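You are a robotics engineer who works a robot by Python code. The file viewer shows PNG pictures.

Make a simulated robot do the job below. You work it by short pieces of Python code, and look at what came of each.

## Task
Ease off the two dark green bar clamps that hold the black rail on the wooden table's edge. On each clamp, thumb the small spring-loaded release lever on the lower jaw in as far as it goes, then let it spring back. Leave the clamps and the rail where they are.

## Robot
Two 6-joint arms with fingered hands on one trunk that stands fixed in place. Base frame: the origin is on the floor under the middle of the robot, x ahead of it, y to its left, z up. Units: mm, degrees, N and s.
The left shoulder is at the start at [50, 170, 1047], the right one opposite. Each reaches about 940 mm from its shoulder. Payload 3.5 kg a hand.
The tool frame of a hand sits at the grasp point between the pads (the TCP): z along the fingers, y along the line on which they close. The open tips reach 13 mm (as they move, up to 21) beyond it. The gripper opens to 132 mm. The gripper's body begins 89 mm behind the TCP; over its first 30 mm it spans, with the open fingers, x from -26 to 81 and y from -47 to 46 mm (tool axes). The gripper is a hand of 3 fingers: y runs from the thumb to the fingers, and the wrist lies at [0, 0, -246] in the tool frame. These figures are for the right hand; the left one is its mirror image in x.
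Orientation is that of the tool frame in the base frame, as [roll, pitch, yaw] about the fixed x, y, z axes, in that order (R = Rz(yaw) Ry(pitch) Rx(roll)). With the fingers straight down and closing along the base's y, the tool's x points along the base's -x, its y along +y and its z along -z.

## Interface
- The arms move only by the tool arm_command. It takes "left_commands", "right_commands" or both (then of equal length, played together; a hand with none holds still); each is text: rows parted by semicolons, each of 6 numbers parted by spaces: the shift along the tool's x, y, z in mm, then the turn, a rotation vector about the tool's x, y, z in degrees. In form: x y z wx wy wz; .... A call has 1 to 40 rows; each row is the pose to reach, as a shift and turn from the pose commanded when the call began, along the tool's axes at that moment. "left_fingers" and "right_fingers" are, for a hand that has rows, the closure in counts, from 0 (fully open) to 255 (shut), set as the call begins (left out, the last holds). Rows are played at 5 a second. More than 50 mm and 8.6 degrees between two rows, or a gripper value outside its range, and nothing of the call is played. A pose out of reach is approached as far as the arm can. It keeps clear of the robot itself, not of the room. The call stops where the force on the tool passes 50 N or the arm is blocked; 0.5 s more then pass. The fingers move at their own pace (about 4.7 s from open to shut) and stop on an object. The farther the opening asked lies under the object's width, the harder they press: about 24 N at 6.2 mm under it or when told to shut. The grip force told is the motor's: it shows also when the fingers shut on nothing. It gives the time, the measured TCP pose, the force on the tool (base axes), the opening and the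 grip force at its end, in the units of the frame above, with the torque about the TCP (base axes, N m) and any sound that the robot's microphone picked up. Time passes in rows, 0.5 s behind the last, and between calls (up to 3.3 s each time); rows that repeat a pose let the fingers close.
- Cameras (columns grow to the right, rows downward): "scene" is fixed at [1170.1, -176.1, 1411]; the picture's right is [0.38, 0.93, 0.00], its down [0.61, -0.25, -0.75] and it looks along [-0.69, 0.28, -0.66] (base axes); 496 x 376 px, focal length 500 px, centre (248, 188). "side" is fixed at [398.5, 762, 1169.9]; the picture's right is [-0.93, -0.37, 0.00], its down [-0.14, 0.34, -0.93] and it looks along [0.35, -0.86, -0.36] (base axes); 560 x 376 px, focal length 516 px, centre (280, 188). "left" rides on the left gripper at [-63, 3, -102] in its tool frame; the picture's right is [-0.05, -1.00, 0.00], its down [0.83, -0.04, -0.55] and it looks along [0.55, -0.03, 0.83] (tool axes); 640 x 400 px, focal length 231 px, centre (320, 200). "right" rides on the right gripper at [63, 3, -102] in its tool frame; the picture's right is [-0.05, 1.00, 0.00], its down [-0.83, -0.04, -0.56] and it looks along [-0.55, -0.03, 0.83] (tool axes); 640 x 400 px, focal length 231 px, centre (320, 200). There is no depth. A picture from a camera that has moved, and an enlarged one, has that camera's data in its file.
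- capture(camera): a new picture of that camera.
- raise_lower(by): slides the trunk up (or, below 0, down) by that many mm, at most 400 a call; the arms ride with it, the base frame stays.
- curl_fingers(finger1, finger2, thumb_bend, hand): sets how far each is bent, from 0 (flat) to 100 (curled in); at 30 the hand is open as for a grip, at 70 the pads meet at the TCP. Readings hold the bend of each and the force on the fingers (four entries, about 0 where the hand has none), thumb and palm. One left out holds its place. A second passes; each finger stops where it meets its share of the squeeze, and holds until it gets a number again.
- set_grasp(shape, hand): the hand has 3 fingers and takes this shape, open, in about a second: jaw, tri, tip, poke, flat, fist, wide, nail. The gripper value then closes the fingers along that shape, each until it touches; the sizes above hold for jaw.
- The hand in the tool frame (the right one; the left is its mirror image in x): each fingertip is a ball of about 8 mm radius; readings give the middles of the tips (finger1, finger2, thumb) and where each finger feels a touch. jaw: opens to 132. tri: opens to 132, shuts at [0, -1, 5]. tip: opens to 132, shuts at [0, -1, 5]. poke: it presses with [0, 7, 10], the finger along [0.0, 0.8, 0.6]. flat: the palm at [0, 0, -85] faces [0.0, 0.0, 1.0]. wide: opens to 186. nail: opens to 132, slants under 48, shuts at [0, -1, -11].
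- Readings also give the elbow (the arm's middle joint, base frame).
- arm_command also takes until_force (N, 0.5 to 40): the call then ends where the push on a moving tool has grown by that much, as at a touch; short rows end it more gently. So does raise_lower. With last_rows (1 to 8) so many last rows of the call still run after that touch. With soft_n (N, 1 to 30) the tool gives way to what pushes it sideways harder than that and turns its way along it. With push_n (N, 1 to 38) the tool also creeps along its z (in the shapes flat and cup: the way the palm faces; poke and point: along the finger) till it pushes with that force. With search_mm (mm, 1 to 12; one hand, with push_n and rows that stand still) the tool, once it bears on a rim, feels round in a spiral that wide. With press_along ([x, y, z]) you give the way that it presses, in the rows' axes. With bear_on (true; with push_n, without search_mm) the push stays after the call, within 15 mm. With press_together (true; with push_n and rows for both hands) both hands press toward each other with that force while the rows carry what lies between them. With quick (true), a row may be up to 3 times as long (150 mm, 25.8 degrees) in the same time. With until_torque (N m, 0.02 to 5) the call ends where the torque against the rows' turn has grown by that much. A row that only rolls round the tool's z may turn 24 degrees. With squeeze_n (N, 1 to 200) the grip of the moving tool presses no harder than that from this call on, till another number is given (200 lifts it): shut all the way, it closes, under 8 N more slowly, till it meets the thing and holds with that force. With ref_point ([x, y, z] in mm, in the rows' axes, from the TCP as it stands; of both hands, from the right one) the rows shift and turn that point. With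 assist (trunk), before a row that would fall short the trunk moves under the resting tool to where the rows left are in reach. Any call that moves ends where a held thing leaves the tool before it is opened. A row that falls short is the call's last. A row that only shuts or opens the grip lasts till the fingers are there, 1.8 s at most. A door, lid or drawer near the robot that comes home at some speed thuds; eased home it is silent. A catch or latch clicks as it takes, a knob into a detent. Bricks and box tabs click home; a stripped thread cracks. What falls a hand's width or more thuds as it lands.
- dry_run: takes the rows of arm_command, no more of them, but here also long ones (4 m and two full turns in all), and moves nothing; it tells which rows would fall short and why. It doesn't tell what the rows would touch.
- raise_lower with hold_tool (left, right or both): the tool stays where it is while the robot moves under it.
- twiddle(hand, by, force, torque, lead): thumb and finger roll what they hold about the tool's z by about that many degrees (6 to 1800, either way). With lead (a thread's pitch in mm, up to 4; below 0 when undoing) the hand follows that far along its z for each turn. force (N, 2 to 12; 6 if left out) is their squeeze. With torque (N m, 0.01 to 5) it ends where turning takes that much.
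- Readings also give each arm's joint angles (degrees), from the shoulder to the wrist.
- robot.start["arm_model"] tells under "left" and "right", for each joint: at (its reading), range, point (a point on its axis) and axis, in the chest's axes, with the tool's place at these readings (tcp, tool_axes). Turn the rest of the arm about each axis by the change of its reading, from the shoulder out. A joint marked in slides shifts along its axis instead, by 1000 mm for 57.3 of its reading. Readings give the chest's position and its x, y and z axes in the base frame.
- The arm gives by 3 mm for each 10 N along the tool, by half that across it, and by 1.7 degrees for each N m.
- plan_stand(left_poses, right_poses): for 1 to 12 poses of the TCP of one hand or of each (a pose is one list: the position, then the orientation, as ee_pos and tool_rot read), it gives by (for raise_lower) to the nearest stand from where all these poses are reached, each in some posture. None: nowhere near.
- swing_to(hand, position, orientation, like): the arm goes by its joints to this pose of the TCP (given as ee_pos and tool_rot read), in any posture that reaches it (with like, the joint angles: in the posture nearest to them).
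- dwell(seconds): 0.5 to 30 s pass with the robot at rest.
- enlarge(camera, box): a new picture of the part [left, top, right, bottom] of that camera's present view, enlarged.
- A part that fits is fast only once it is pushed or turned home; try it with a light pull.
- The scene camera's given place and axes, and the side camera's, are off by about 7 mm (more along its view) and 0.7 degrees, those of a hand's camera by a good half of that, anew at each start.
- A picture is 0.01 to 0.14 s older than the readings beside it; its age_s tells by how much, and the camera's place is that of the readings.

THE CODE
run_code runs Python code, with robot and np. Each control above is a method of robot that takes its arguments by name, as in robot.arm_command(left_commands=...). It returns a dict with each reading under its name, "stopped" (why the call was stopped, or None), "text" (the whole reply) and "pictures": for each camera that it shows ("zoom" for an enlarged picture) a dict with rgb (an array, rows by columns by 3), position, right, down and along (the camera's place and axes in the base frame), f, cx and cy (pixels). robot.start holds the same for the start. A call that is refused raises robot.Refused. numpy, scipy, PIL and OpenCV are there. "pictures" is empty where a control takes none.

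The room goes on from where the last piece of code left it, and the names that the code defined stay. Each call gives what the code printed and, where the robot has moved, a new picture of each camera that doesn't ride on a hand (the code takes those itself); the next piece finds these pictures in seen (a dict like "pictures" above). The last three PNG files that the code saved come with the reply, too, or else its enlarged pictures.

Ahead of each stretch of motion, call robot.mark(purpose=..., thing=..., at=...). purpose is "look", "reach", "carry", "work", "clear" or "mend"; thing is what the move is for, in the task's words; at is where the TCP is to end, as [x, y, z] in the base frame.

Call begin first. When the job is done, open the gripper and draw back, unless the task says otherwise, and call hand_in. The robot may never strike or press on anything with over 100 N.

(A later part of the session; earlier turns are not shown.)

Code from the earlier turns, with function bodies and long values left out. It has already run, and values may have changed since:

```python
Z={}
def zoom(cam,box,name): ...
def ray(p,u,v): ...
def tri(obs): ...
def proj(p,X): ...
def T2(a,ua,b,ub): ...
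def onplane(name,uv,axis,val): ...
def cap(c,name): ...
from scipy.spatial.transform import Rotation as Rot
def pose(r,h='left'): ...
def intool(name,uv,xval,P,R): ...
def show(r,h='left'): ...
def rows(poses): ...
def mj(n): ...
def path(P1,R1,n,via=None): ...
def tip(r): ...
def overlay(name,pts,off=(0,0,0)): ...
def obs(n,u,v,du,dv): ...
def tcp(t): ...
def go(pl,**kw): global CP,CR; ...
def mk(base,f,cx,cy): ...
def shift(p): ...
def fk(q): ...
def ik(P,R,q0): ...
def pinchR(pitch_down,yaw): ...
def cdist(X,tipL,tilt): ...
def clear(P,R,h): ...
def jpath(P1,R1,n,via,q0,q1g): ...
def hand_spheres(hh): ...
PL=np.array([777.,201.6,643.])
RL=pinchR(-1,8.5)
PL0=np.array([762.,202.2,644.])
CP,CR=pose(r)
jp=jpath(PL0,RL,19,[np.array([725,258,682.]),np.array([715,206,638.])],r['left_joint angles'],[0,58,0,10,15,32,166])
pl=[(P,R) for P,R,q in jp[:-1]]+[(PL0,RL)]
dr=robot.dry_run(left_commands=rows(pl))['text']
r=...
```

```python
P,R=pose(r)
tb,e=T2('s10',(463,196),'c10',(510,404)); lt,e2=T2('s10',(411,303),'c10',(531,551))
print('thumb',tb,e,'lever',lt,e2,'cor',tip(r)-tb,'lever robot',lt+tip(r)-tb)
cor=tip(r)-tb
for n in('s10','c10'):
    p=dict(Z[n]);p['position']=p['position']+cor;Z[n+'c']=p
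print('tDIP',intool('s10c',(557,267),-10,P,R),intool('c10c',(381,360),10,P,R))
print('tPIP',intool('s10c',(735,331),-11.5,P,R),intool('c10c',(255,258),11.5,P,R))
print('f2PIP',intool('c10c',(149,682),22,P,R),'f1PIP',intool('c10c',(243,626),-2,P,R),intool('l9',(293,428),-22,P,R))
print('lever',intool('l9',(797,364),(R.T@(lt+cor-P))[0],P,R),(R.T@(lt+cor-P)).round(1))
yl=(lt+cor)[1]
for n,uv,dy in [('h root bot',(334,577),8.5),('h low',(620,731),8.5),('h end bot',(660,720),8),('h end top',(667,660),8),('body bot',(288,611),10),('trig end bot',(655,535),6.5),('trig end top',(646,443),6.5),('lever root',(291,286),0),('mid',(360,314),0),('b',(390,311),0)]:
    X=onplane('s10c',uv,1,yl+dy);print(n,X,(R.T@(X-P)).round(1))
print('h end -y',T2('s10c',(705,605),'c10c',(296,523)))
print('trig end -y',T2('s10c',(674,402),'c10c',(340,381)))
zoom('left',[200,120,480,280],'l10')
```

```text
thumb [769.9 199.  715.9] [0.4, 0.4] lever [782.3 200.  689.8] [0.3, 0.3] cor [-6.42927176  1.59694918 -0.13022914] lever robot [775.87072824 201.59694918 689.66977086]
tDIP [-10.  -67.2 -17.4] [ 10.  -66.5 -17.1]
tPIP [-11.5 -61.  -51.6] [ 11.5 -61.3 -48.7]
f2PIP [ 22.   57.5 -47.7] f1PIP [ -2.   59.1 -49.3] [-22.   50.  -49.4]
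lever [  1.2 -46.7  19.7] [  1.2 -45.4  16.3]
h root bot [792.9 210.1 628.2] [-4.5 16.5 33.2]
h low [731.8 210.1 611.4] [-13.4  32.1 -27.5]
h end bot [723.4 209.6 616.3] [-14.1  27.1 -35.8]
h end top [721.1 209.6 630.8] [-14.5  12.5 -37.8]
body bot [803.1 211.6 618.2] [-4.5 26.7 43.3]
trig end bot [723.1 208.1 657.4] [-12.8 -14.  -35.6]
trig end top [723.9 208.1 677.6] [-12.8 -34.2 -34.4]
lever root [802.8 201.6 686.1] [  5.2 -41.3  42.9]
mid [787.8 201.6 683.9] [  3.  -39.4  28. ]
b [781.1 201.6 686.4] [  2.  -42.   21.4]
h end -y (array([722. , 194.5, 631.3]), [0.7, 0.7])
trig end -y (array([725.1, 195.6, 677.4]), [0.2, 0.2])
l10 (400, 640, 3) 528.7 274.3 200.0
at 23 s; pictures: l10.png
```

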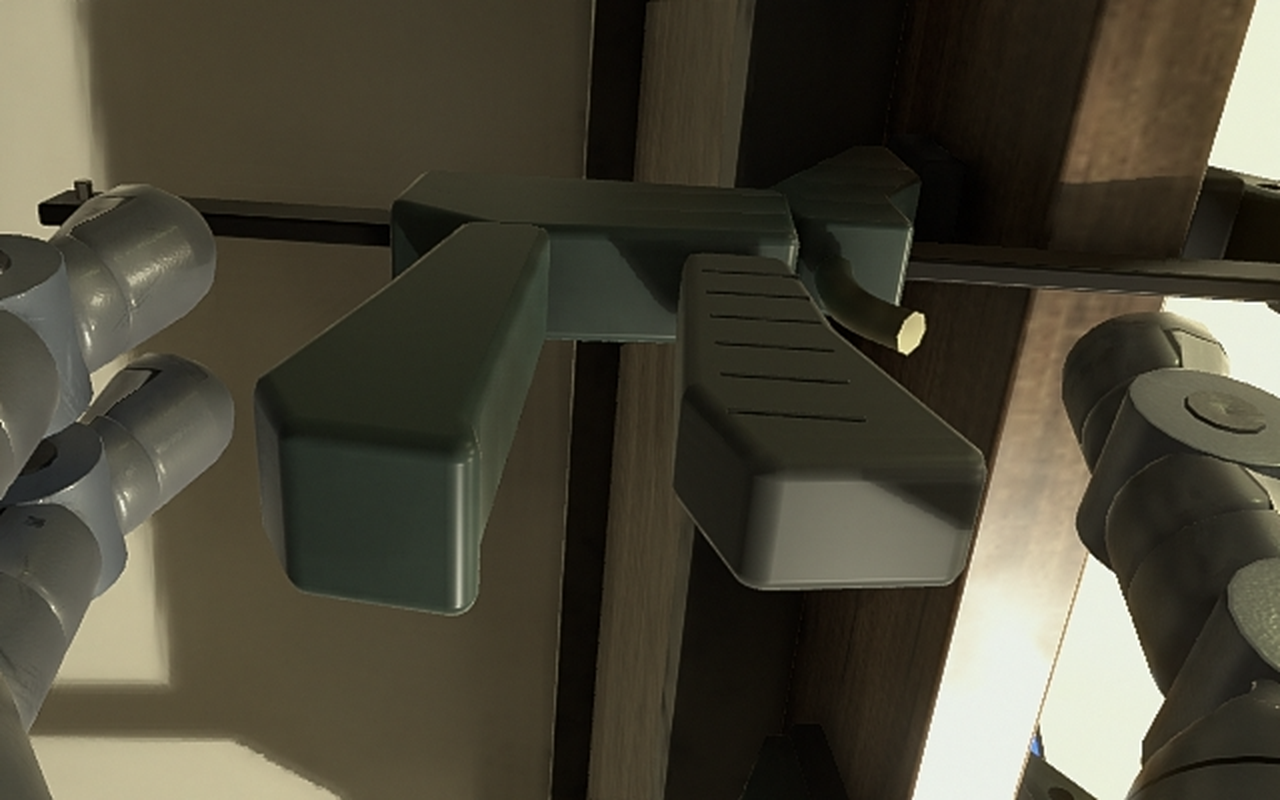

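```python
P1=CP+[20.5,0.9,1]
robot.mark(purpose='reach',thing='release lever and handle of the left bar clamp',at=[float(v) for v in P1.round()])
r=go(path(P1,RL,5),until_force=3,squeeze_n=16)
def look(tag):
    zoom('left',[240,130,440,255],'l'+tag)
    zoom('side',[145,295,238,371],'s'+tag)
    zoom('scene',[325,270,410,330],'c'+tag)
if r['stopped'] is None and abs(tip(r)[1]-201.6)<1.3:
    robot.mark(purpose='work',thing='release lever of the left bar clamp',at=[float(v) for v in P1.round()])
    r=robot.curl_fingers(finger1=60,finger2=60,thumb_bend=45,hand='left'); show(r); print(tip(r))
look('11')
```

```text
stopped None
clock: 24.2
left_ee_pos: [782.7, 202.7, 642.7]
left_tool_rot: [-88.9, 0.2, -81.6]
left_ft_force: [-0.6, 0.5, -0.5]
left_wrist_torque: [0.02, 0.02, 0.01]
left_finger_gap: 109.0
left_finger_force: 0.0
left_shape: fingers
left_bend: [44.0, 44.0, 34.0]
left_finger forces: [0.0, 0.0, 0.1, 0.0, 0.0, 0.0]
left_fingertips: [[-12.4, 50.4, 6.0], [11.9, 51.5, 5.4], [0.3, -72.9, 3.8]]
left_joint angles: [-0.4, 57.0, 0.0, 9.3, 15.5, 35.2, 166.9]
left_elbow: [453.2, 172.3, 693.4]
left joints allow a turn about the tool's z of: [340.0, 0.0]
trunk travel left (down, up): [-442.0, 268.0]
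chest position: [1.0, -1.1, 956.7]
thumb [785.2 202.5 715.7]
stopped None
clock: 25.5
left_ee_pos: [782.2, 202.9, 642.8]
left_tool_rot: [-88.9, 0.2, -81.6]
left_ft_force: [2.2, -0.1, 1.8]
left_mean force: [0.09, 0.04, 0.42]
left_wrist_torque: [0.0, 0.06, 0.02]
left_finger_gap: 65.4
left_finger_force: 1.5
left_shape: fingers
left_bend: [59.0, 60.0, 44.0]
left_finger forces: [0.3, 0.3, 0.1, 0.0, 2.7, 0.0]
left_fingertips: [[-11.5, 24.7, 5.0], [11.9, 24.9, 5.3], [-0.1, -54.1, 4.0]]
left_touch: [[-8.4, 18.9, 2.8], [10.3, 18.0, 3.8], [-0.2, -47.1, -3.8]]
left_joint angles: [-0.4, 57.1, 0.0, 9.2, 15.5, 35.1, 166.8]
left_elbow: [453.4, 166.9, 695.3]
trunk travel left (down, up): [-442.0, 268.0]
chest position: [0.9, -1.2, 956.8]
[785.14193281 203.24438278 696.96683886]
l11 (400, 640, 3) 740.1 256.0 224.0
s11 (376, 560, 3) 2555.4 717.8 -529.4
c11 (376, 496, 3) 2916.5 -449.3 -465.6
at 26 s; pictures: scene, side, l11.png, s11.png, c11.png
```

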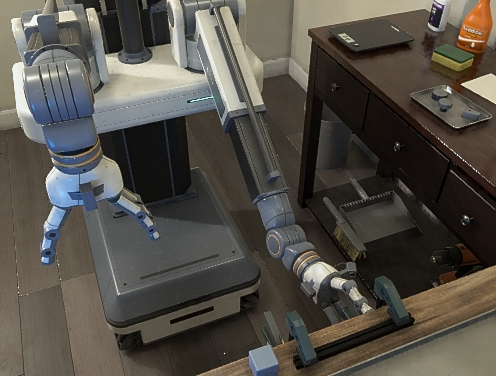

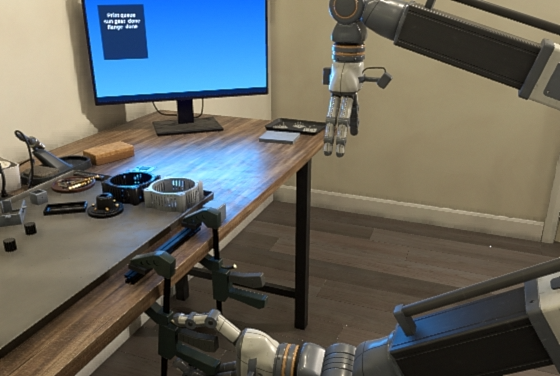

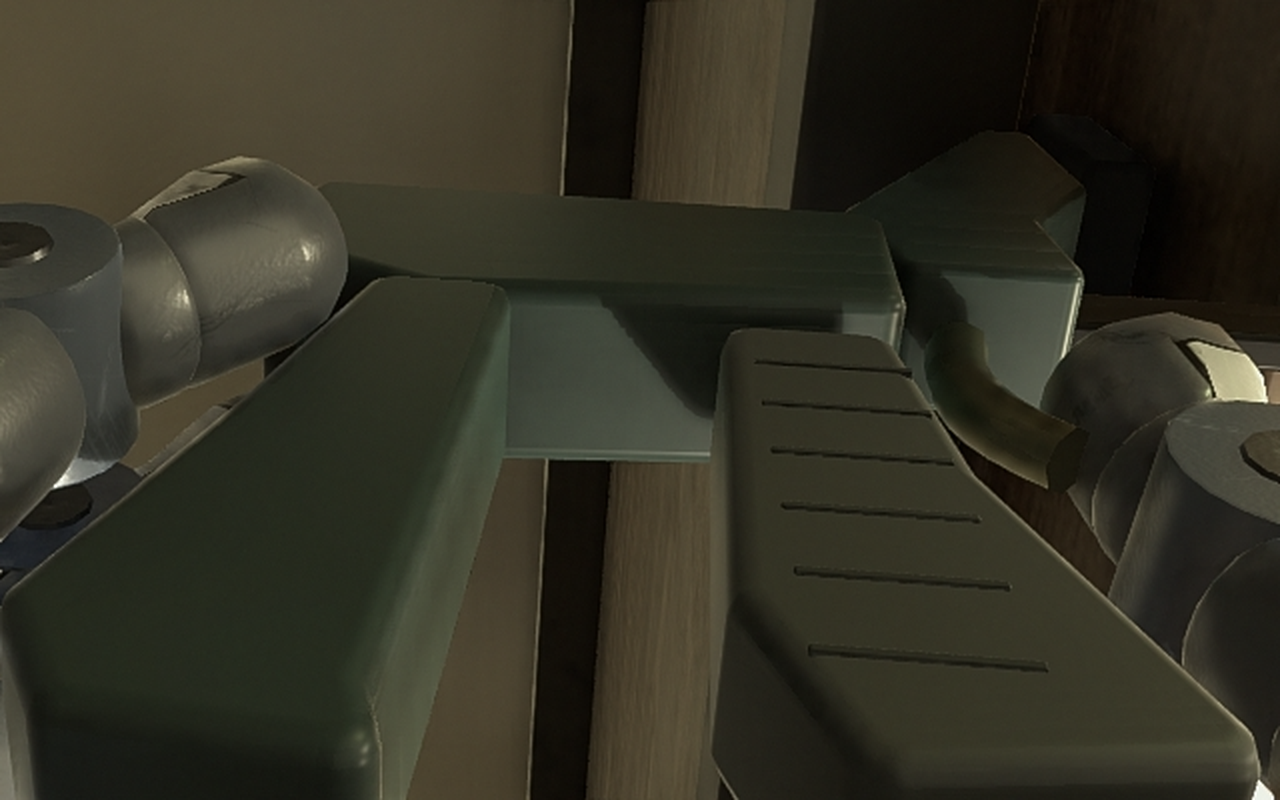

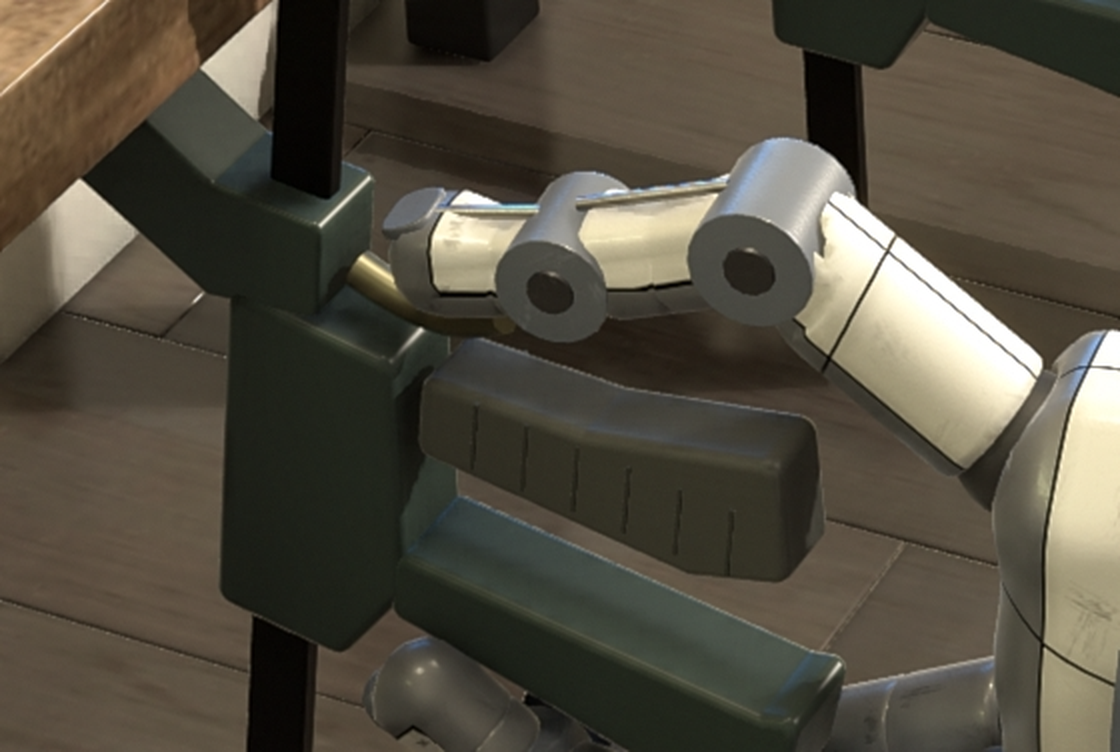

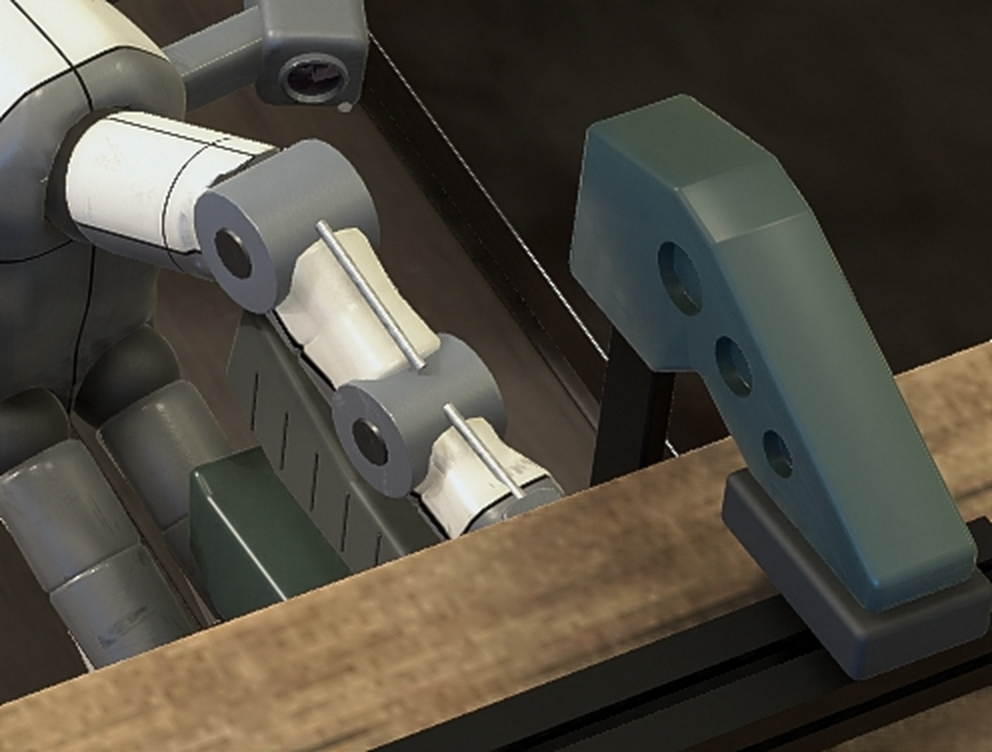

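```python
zoom('side',[115,235,208,305],'s12')
for n,a,ua,b,ub,y in [
  ('jawtop','s6',(307,250),'s11',(320,231),207),('jawback','s6',(205,211),'s11',(216,186),207),('bodytop','s6',(383,387),'s11',(390,364),208),('bodytopback','s6',(222,330),'s11',(232,298),208),('bodybotback','s6',(224,630),'s11',(223,595),208),('bodybot','s6',(342,680),'s11',(340,650),208),
  ('root','s8',(347,292),'s11',(357,270),200),('tip','s8',(492,313),'s11',(502,316),200)]:
    A=onplane(a,ua,1,y);B=onplane(b,ub,1,y); print(n,A,B,(B-A).round(1))
print('handle -y',T2('s8',(843,671),'c8',(203,460)),T2('s11',(840,657),'c11',(198,473)))
cap('left','l12')
zoom('scene',[240,260,430,376],'c12')
```

```text
s12 (376, 560, 3) 2774.5 916.5 -252.5
jawtop [810.8 207.  698.5] [808.9 207.  693.3] [-1.9  0.  -5.2]
jawback [829.3 207.  700.9] [827.7 207.  696.7] [-1.6  0.  -4.2]
bodytop [798.2 208.  677.1] [797.3 208.  672.3] [-0.9  0.  -4.8]
bodytopback [827.6 208.  679.7] [826.  208.  676.8] [-1.6  0.  -2.9]
bodybotback [833.4 208.  619.9] [833.9 208.  616.8] [ 0.5  0.  -3.1]
bodybot [811.2 208.  616.7] [811.9 208.  612.6] [ 0.7  0.  -4.1]
root [809.1 200.  686.5] [807.7 200.  681.7] [-1.4  0.  -4.8]
tip [782.5 200.  689.7] [781.4 200.  680.2] [-1.1  0.  -9.5]
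handle -y (array([728.6, 192.4, 631.8]), [0.7, 0.7]) (array([727.9, 193.5, 626.2]), [0.1, 0.1])
c12 (376, 496, 3) 1304.7 20.9 -114.8
at 26 s; pictures: s12.png, l12.png, c12.png
```

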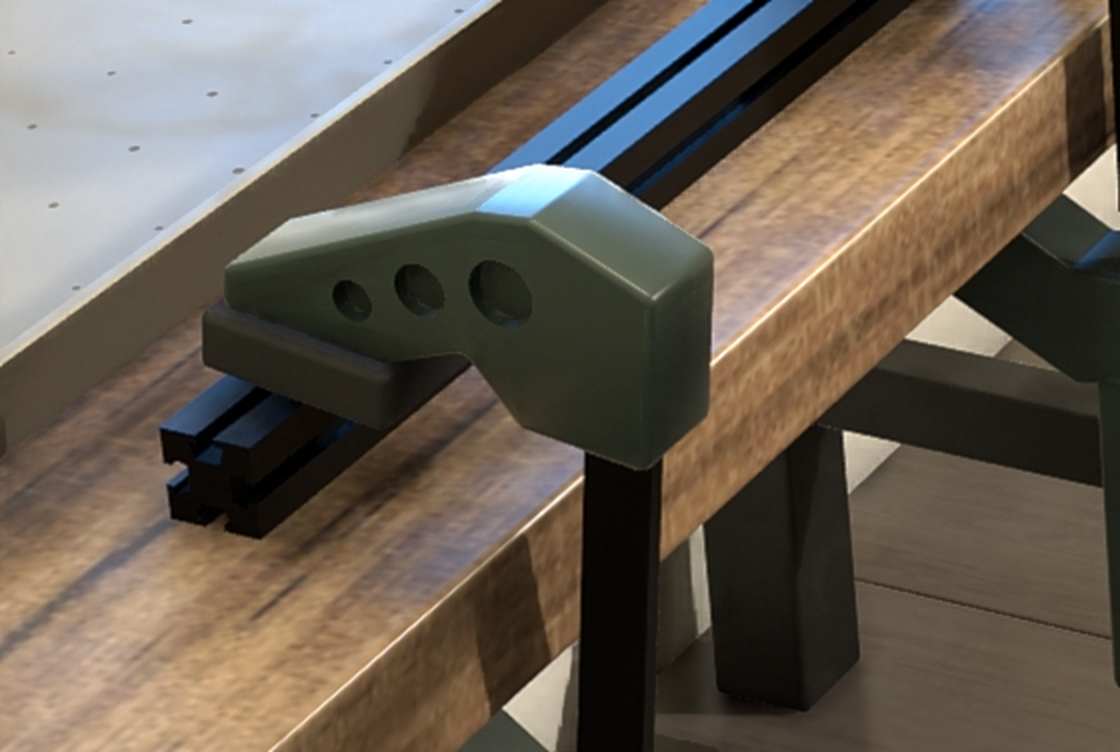

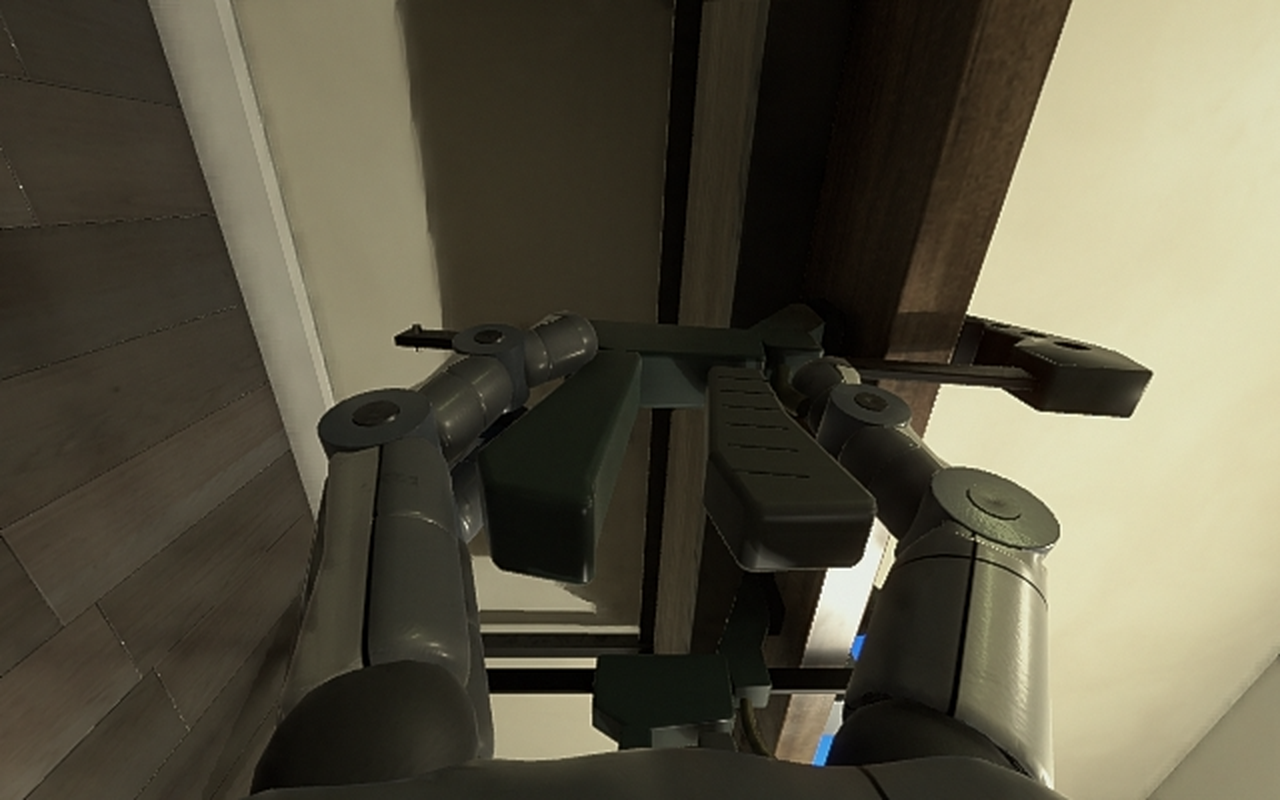

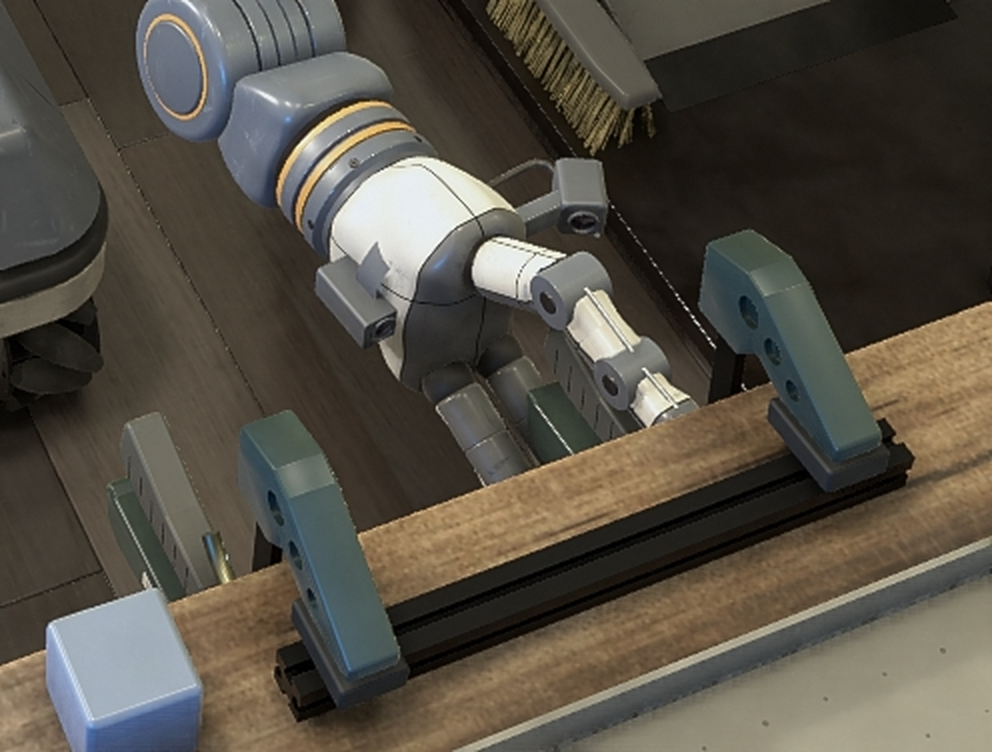

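```python
r=robot.curl_fingers(finger1=63.5,finger2=63.5,thumb_bend=46,hand='left'); show(r); print(tip(r))
zoom('left',[240,130,440,255],'l13')
zoom('side',[145,295,238,371],'s13')
zoom('side',[115,235,208,305],'s13h')
```

```text
stopped None
clock: 27.9
left_ee_pos: [782.4, 203.0, 643.0]
left_tool_rot: [-88.9, 0.3, -81.6]
left_ft_force: [0.8, -0.2, -0.7]
left_mean force: [-1.06, 0.02, 0.08]
left_wrist_torque: [0.04, -0.04, -0.02]
left_finger_gap: 63.6
left_finger_force: 3.2
left_shape: fingers
left_bend: [60.0, 60.0, 46.0]
left_finger forces: [1.3, 2.4, 0.0, 0.0, 2.8, 0.0]
left_fingertips: [[-12.1, 23.7, 5.4], [11.7, 24.1, 6.1], [0.4, -53.6, 5.4]]
left_touch: [[-7.0, 18.9, 3.1], [10.7, 18.9, 5.3], [-0.3, -46.8, -6.9]]
left_joint angles: [-0.4, 57.1, 0.0, 9.3, 15.5, 35.1, 166.8]
left_elbow: [453.4, 166.9, 695.3]
trunk travel left (down, up): [-442.0, 268.0]
chest position: [1.0, -1.1, 956.8]
[786.8226438  202.96455976 696.69095795]
l13 (400, 640, 3) 740.1 256.0 224.0
s13 (376, 560, 3) 2555.4 717.8 -529.4
s13h (376, 560, 3) 2774.5 916.5 -252.5
at 28 s; pictures: scene, side, l13.png, s13.png, s13h.png
```

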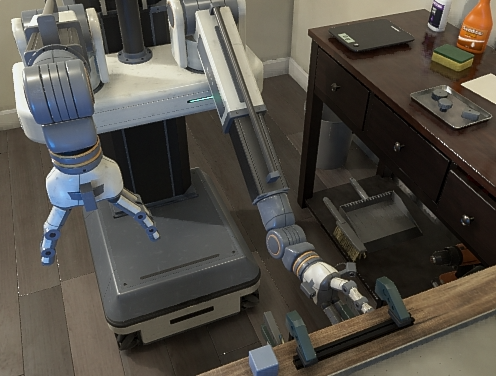

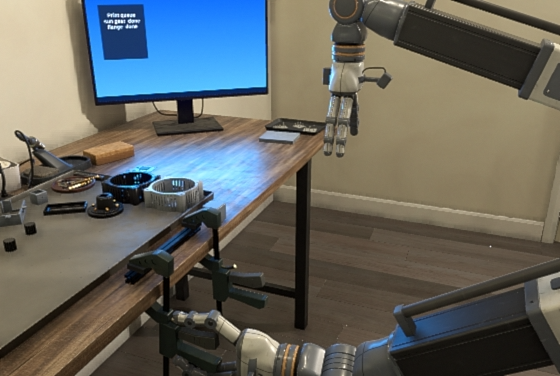

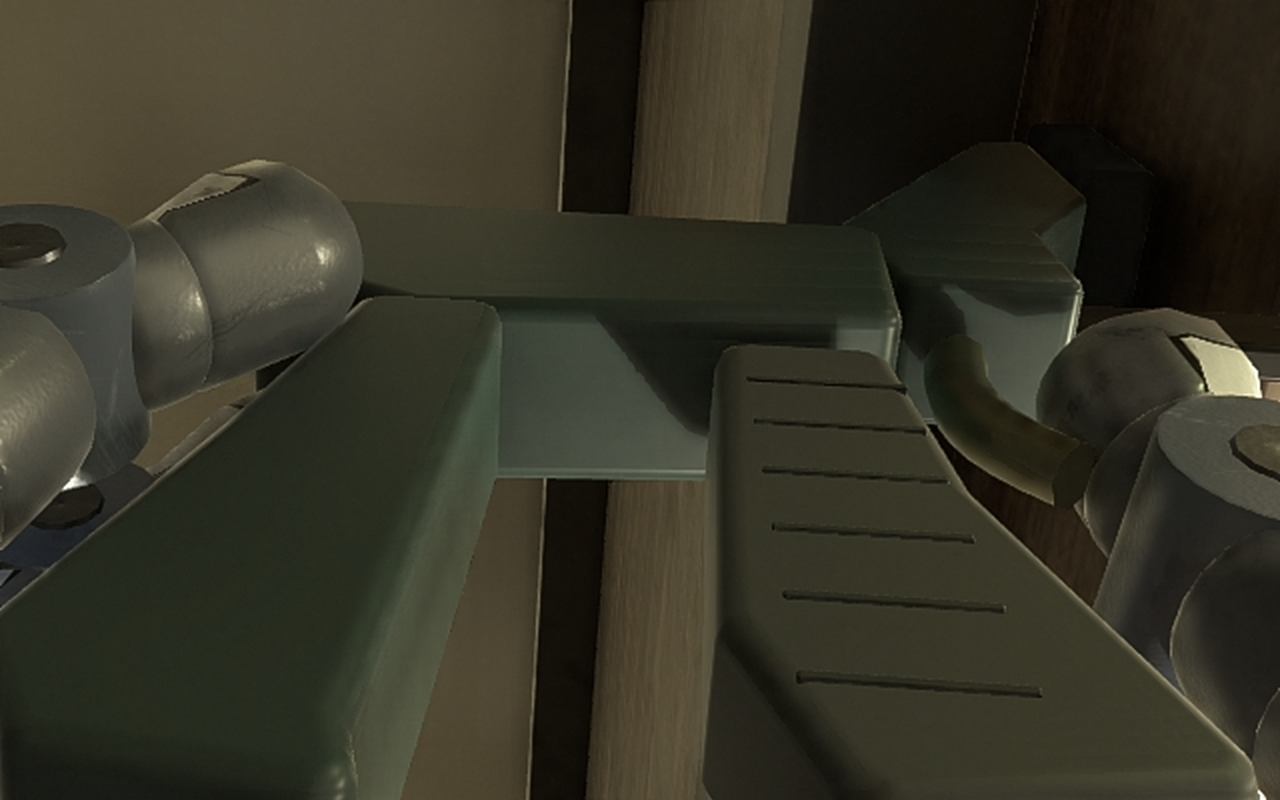

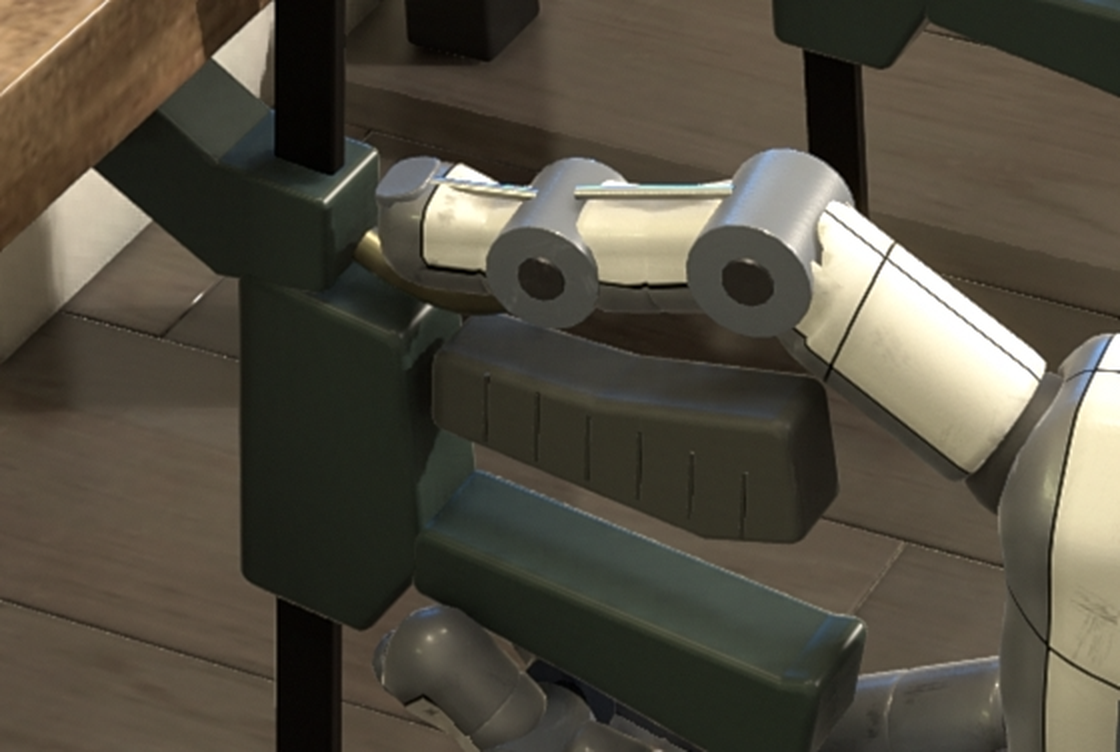

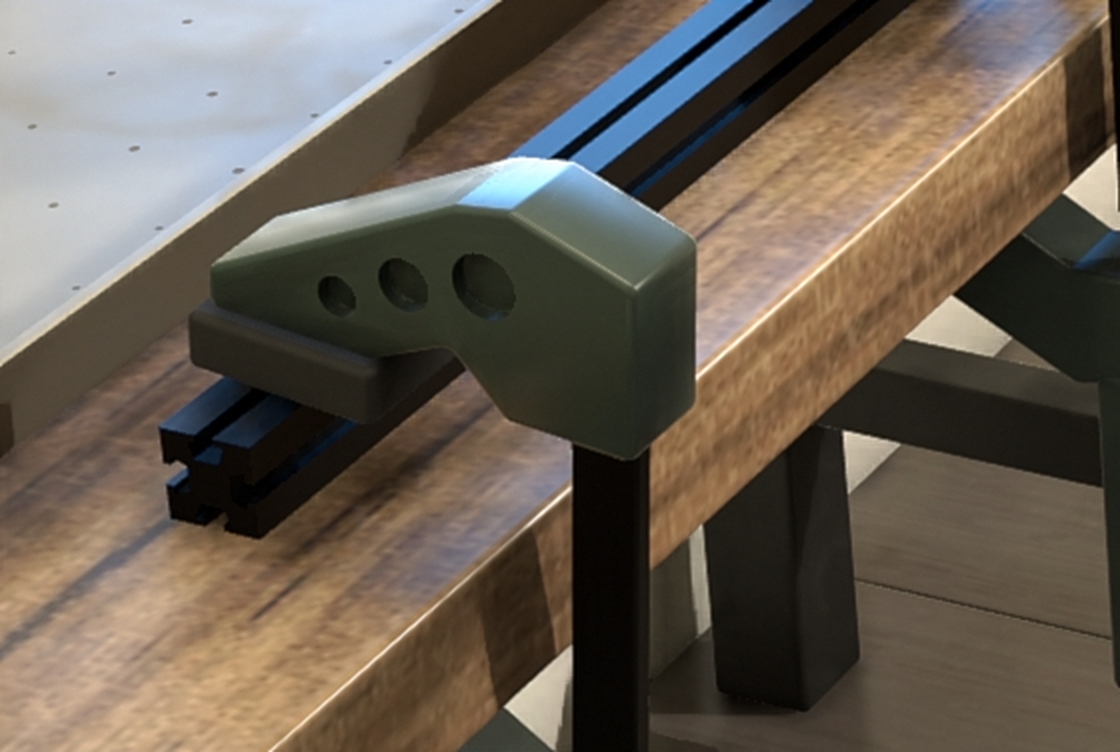

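```python
r=robot.curl_fingers(finger1=65,finger2=65,thumb_bend=50,hand='left'); show(r); print(tip(r))
zoom('left',[240,130,440,255],'l14')
zoom('side',[145,295,238,371],'s14')
zoom('side',[115,235,208,305],'s14h')
```

```text
stopped None
clock: 29.7
left_ee_pos: [782.7, 202.4, 643.1]
left_tool_rot: [-89.2, 0.4, -81.6]
left_ft_force: [-0.7, -0.5, -0.5]
left_mean force: [0.61, -0.26, -0.03]
left_wrist_torque: [0.1, 0.2, -0.04]
left_finger_gap: 51.9
left_finger_force: 11.8
left_shape: fingers
left_bend: [62.0, 60.0, 48.0]
left_finger forces: [6.1, 8.4, 0.1, 0.1, 9.2, 0.1]
left_fingertips: [[-11.1, 20.0, 7.7], [12.4, 22.3, 7.9], [-0.6, -45.7, 3.8]]
left_touch: [[-6.0, 18.7, 4.8], [11.4, 20.4, 10.4], [1.7, -40.1, -2.4]]
left_joint angles: [-0.3, 57.1, 0.0, 9.2, 15.4, 34.7, 166.7]
left_elbow: [455.6, 165.6, 695.0]
trunk travel left (down, up): [-442.0, 268.0]
chest position: [1.2, -1.1, 956.7]
heard: thud
[785.78665055 203.13944223 688.85167553]
l14 (400, 640, 3) 740.1 256.0 224.0
s14 (376, 560, 3) 2555.4 717.8 -529.4
s14h (376, 560, 3) 2774.5 916.5 -252.5
at 30 s; pictures: scene, side, l14.png, s14.png, s14h.png
```

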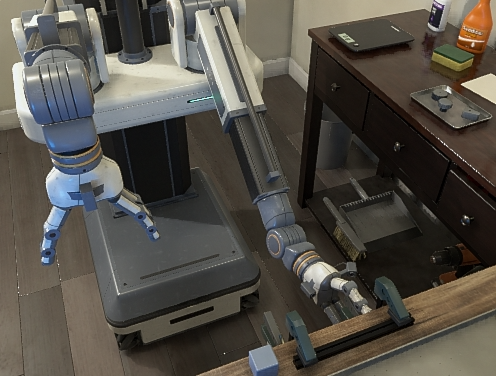

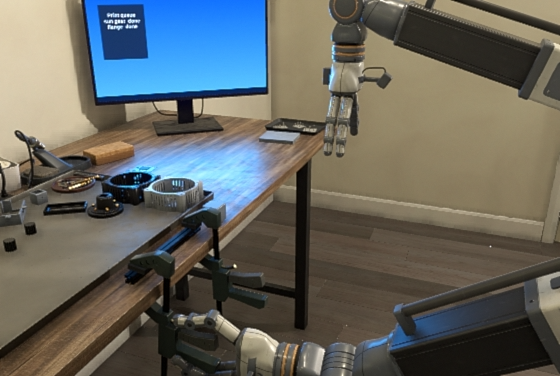

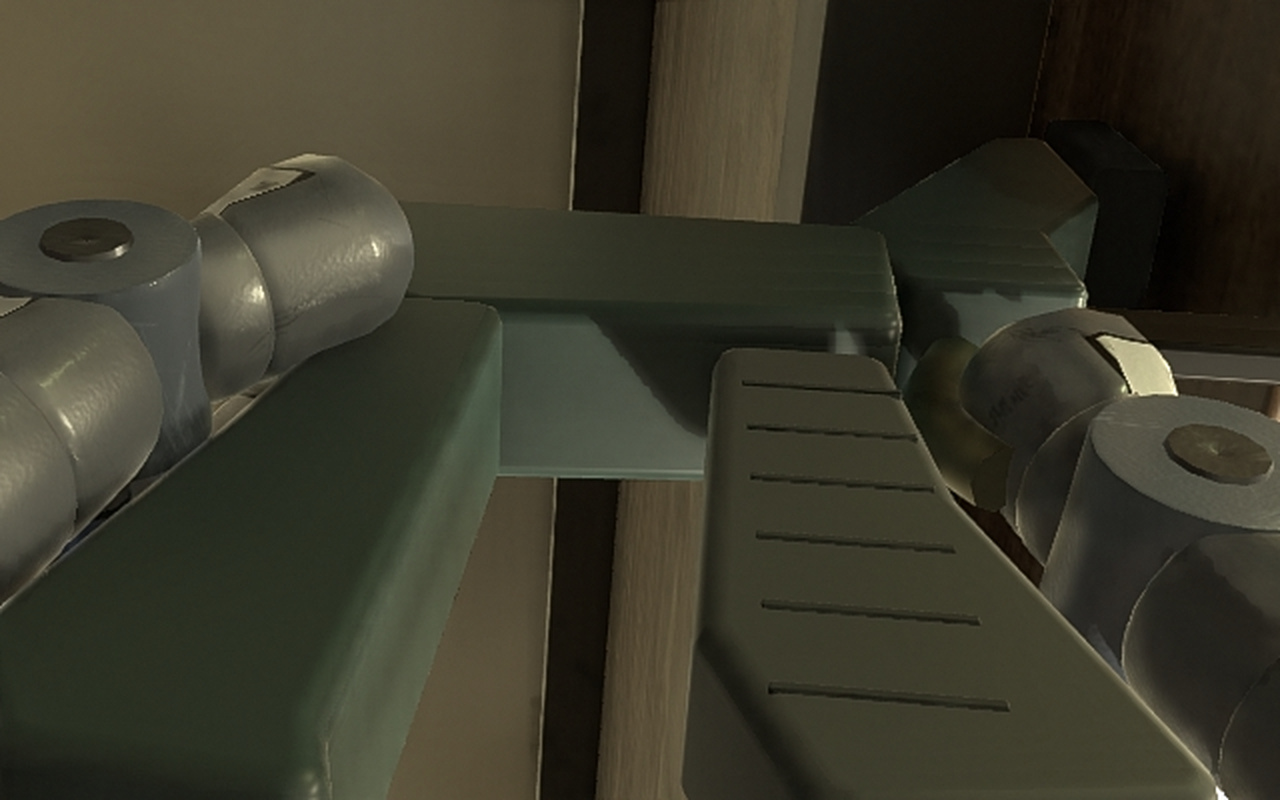

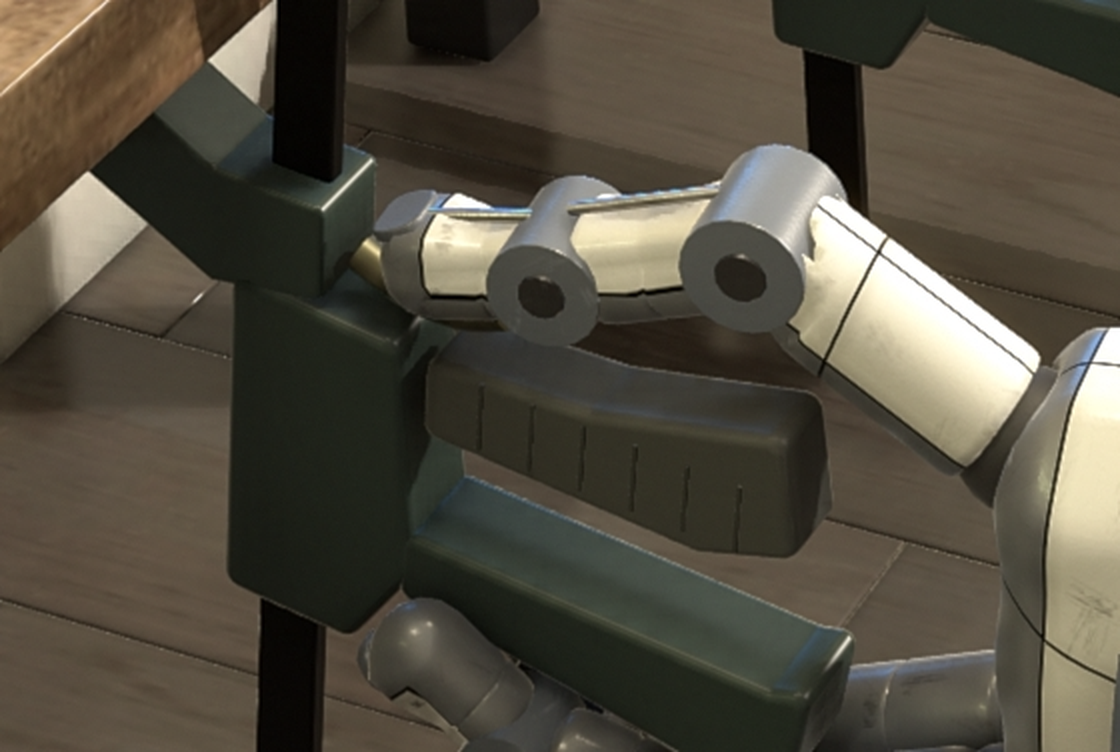

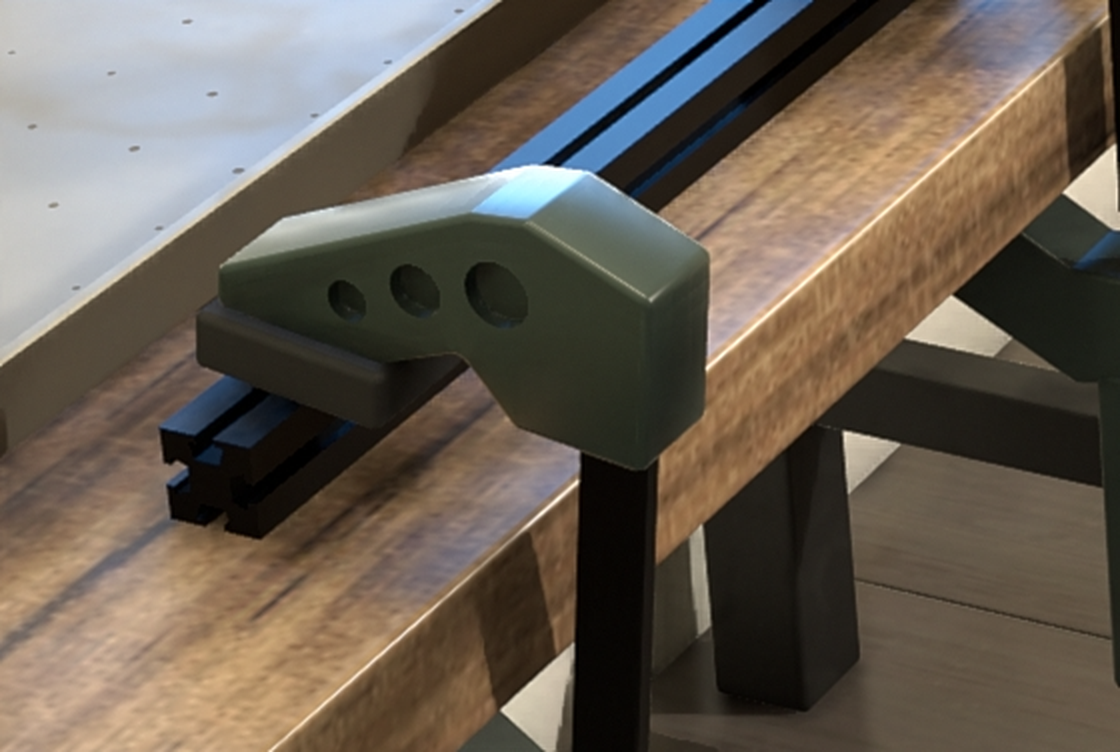

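```python
def fit(A,B):
    A=np.array(A)[:,[0,2]];B=np.array(B)[:,[0,2]]
    a=A-A.mean(0);b=B-B.mean(0)
    ang=np.arctan2((a[:,0]*b[:,1]-a[:,1]*b[:,0]).sum(),(a*b).sum())
    M=np.array([[np.cos(ang),-np.sin(ang)],[np.sin(ang),np.cos(ang)]])
    return np.degrees(ang),M,B.mean(0)-M@A.mean(0),np.abs(a@M.T-b).max()
J0=[onplane('s1',u,1,y) for u,y in [((334,213),207),((228,186),207),((422,347),208),((262,306),208),((293,615),208),((415,657),208),((865,662),206)]]
def jaw(name,us,dy=0): return [onplane(name,u,1,y+dy) for u,y in zip(us,(207,207,208,208,208,208,206))]
zoom('scene',[325,270,410,330],'c14')
for dy in (0,1,2):
    J=jaw('s14',[(324,209),(217,168),(396,346),(235,282),(230,575),(347,632),(808,700)],dy)
    ang,M,t,e=fit(J,J0); P,R=pose(r)
    pc=(P-cor)[[0,2]]
    print(dy,round(ang,1),round(e,1),'TCP shift',(M@pc+t-pc).round(1),'head maps to',(M@onplane('s14h',(648,300),1,207)[[0,2]]+t).round(1),'was [804.3 800.1]')
```

```text
c14 (376, 496, 3) 2916.5 -449.3 -465.6
0 -7.5 0.5 TCP shift [-9.7 11.6] head maps to [805.2 803. ] was [804.3 800.1]
1 -7.5 0.6 TCP shift [-9.1 10.6] head maps to [805.7 801.9] was [804.3 800.1]
2 -7.5 0.6 TCP shift [-8.5  9.6] head maps to [806.3 800.9] was [804.3 800.1]
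at 30 s; pictures: c14.png
```

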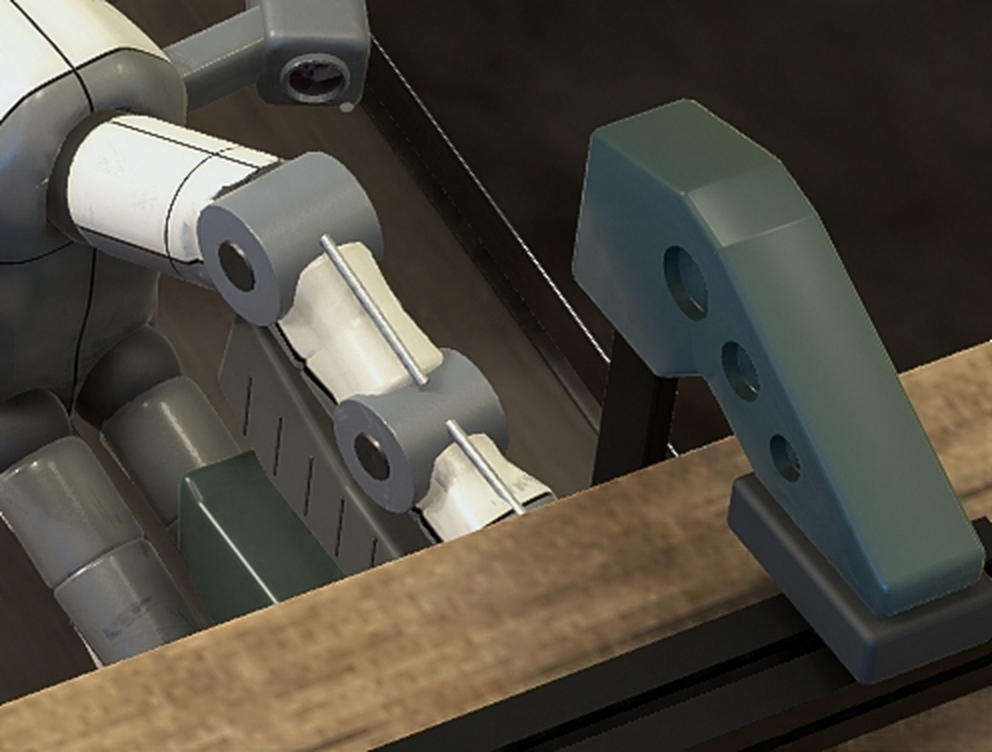

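```python
P1=CP+[-8.8,0,10.2];R1=Rot.from_euler('y',7.3,degrees=True).as_matrix()@CR
robot.mark(purpose='mend',thing='left bar clamp, back upright in its place',at=[float(v) for v in P1.round()])
r=go(path(P1,R1,8),until_force=7)
zoom('scene',[325,270,410,330],'c15')
zoom('left',[240,130,440,255],'l15')
zoom('side',[145,290,238,366],'s15')
zoom('side',[115,235,208,305],'s15h')
```

```text
stopped None
clock: 31.7
left_ee_pos: [773.0, 201.6, 655.0]
left_tool_rot: [-96.4, 1.3, -81.4]
left_ft_force: [-0.7, 0.3, -2.5]
left_wrist_torque: [0.07, 0.06, -0.04]
left_finger_gap: 48.0
left_finger_force: 12.4
left_shape: fingers
left_bend: [65.0, 60.0, 48.0]
left_finger forces: [7.8, 7.6, 0.0, 0.0, 10.1, 0.0]
left_fingertips: [[-11.4, 15.7, 4.6], [12.4, 22.3, 7.9], [0.7, -45.8, 5.1]]
left_touch: [[-5.8, 19.6, -1.4], [12.6, 20.1, 9.9], [1.1, -40.3, -2.7]]
left_joint angles: [-0.5, 60.3, 0.0, 7.6, 22.0, 25.1, 159.6]
left_elbow: [442.1, 164.8, 731.5]
left joints allow a turn about the tool's z of: [330.0, -10.0]
trunk travel left (down, up): [-442.0, 268.0]
chest position: [1.2, -1.1, 956.7]
thumb [783.3 201.4 699.9]
c15 (376, 496, 3) 2916.5 -449.3 -465.6
l15 (400, 640, 3) 740.1 256.0 224.0
s15 (376, 560, 3) 2555.4 717.8 -504.6
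s15h (376, 560, 3) 2774.5 916.5 -252.5
at 32 s; pictures: scene, side, l15.png, s15.png, s15h.png
```

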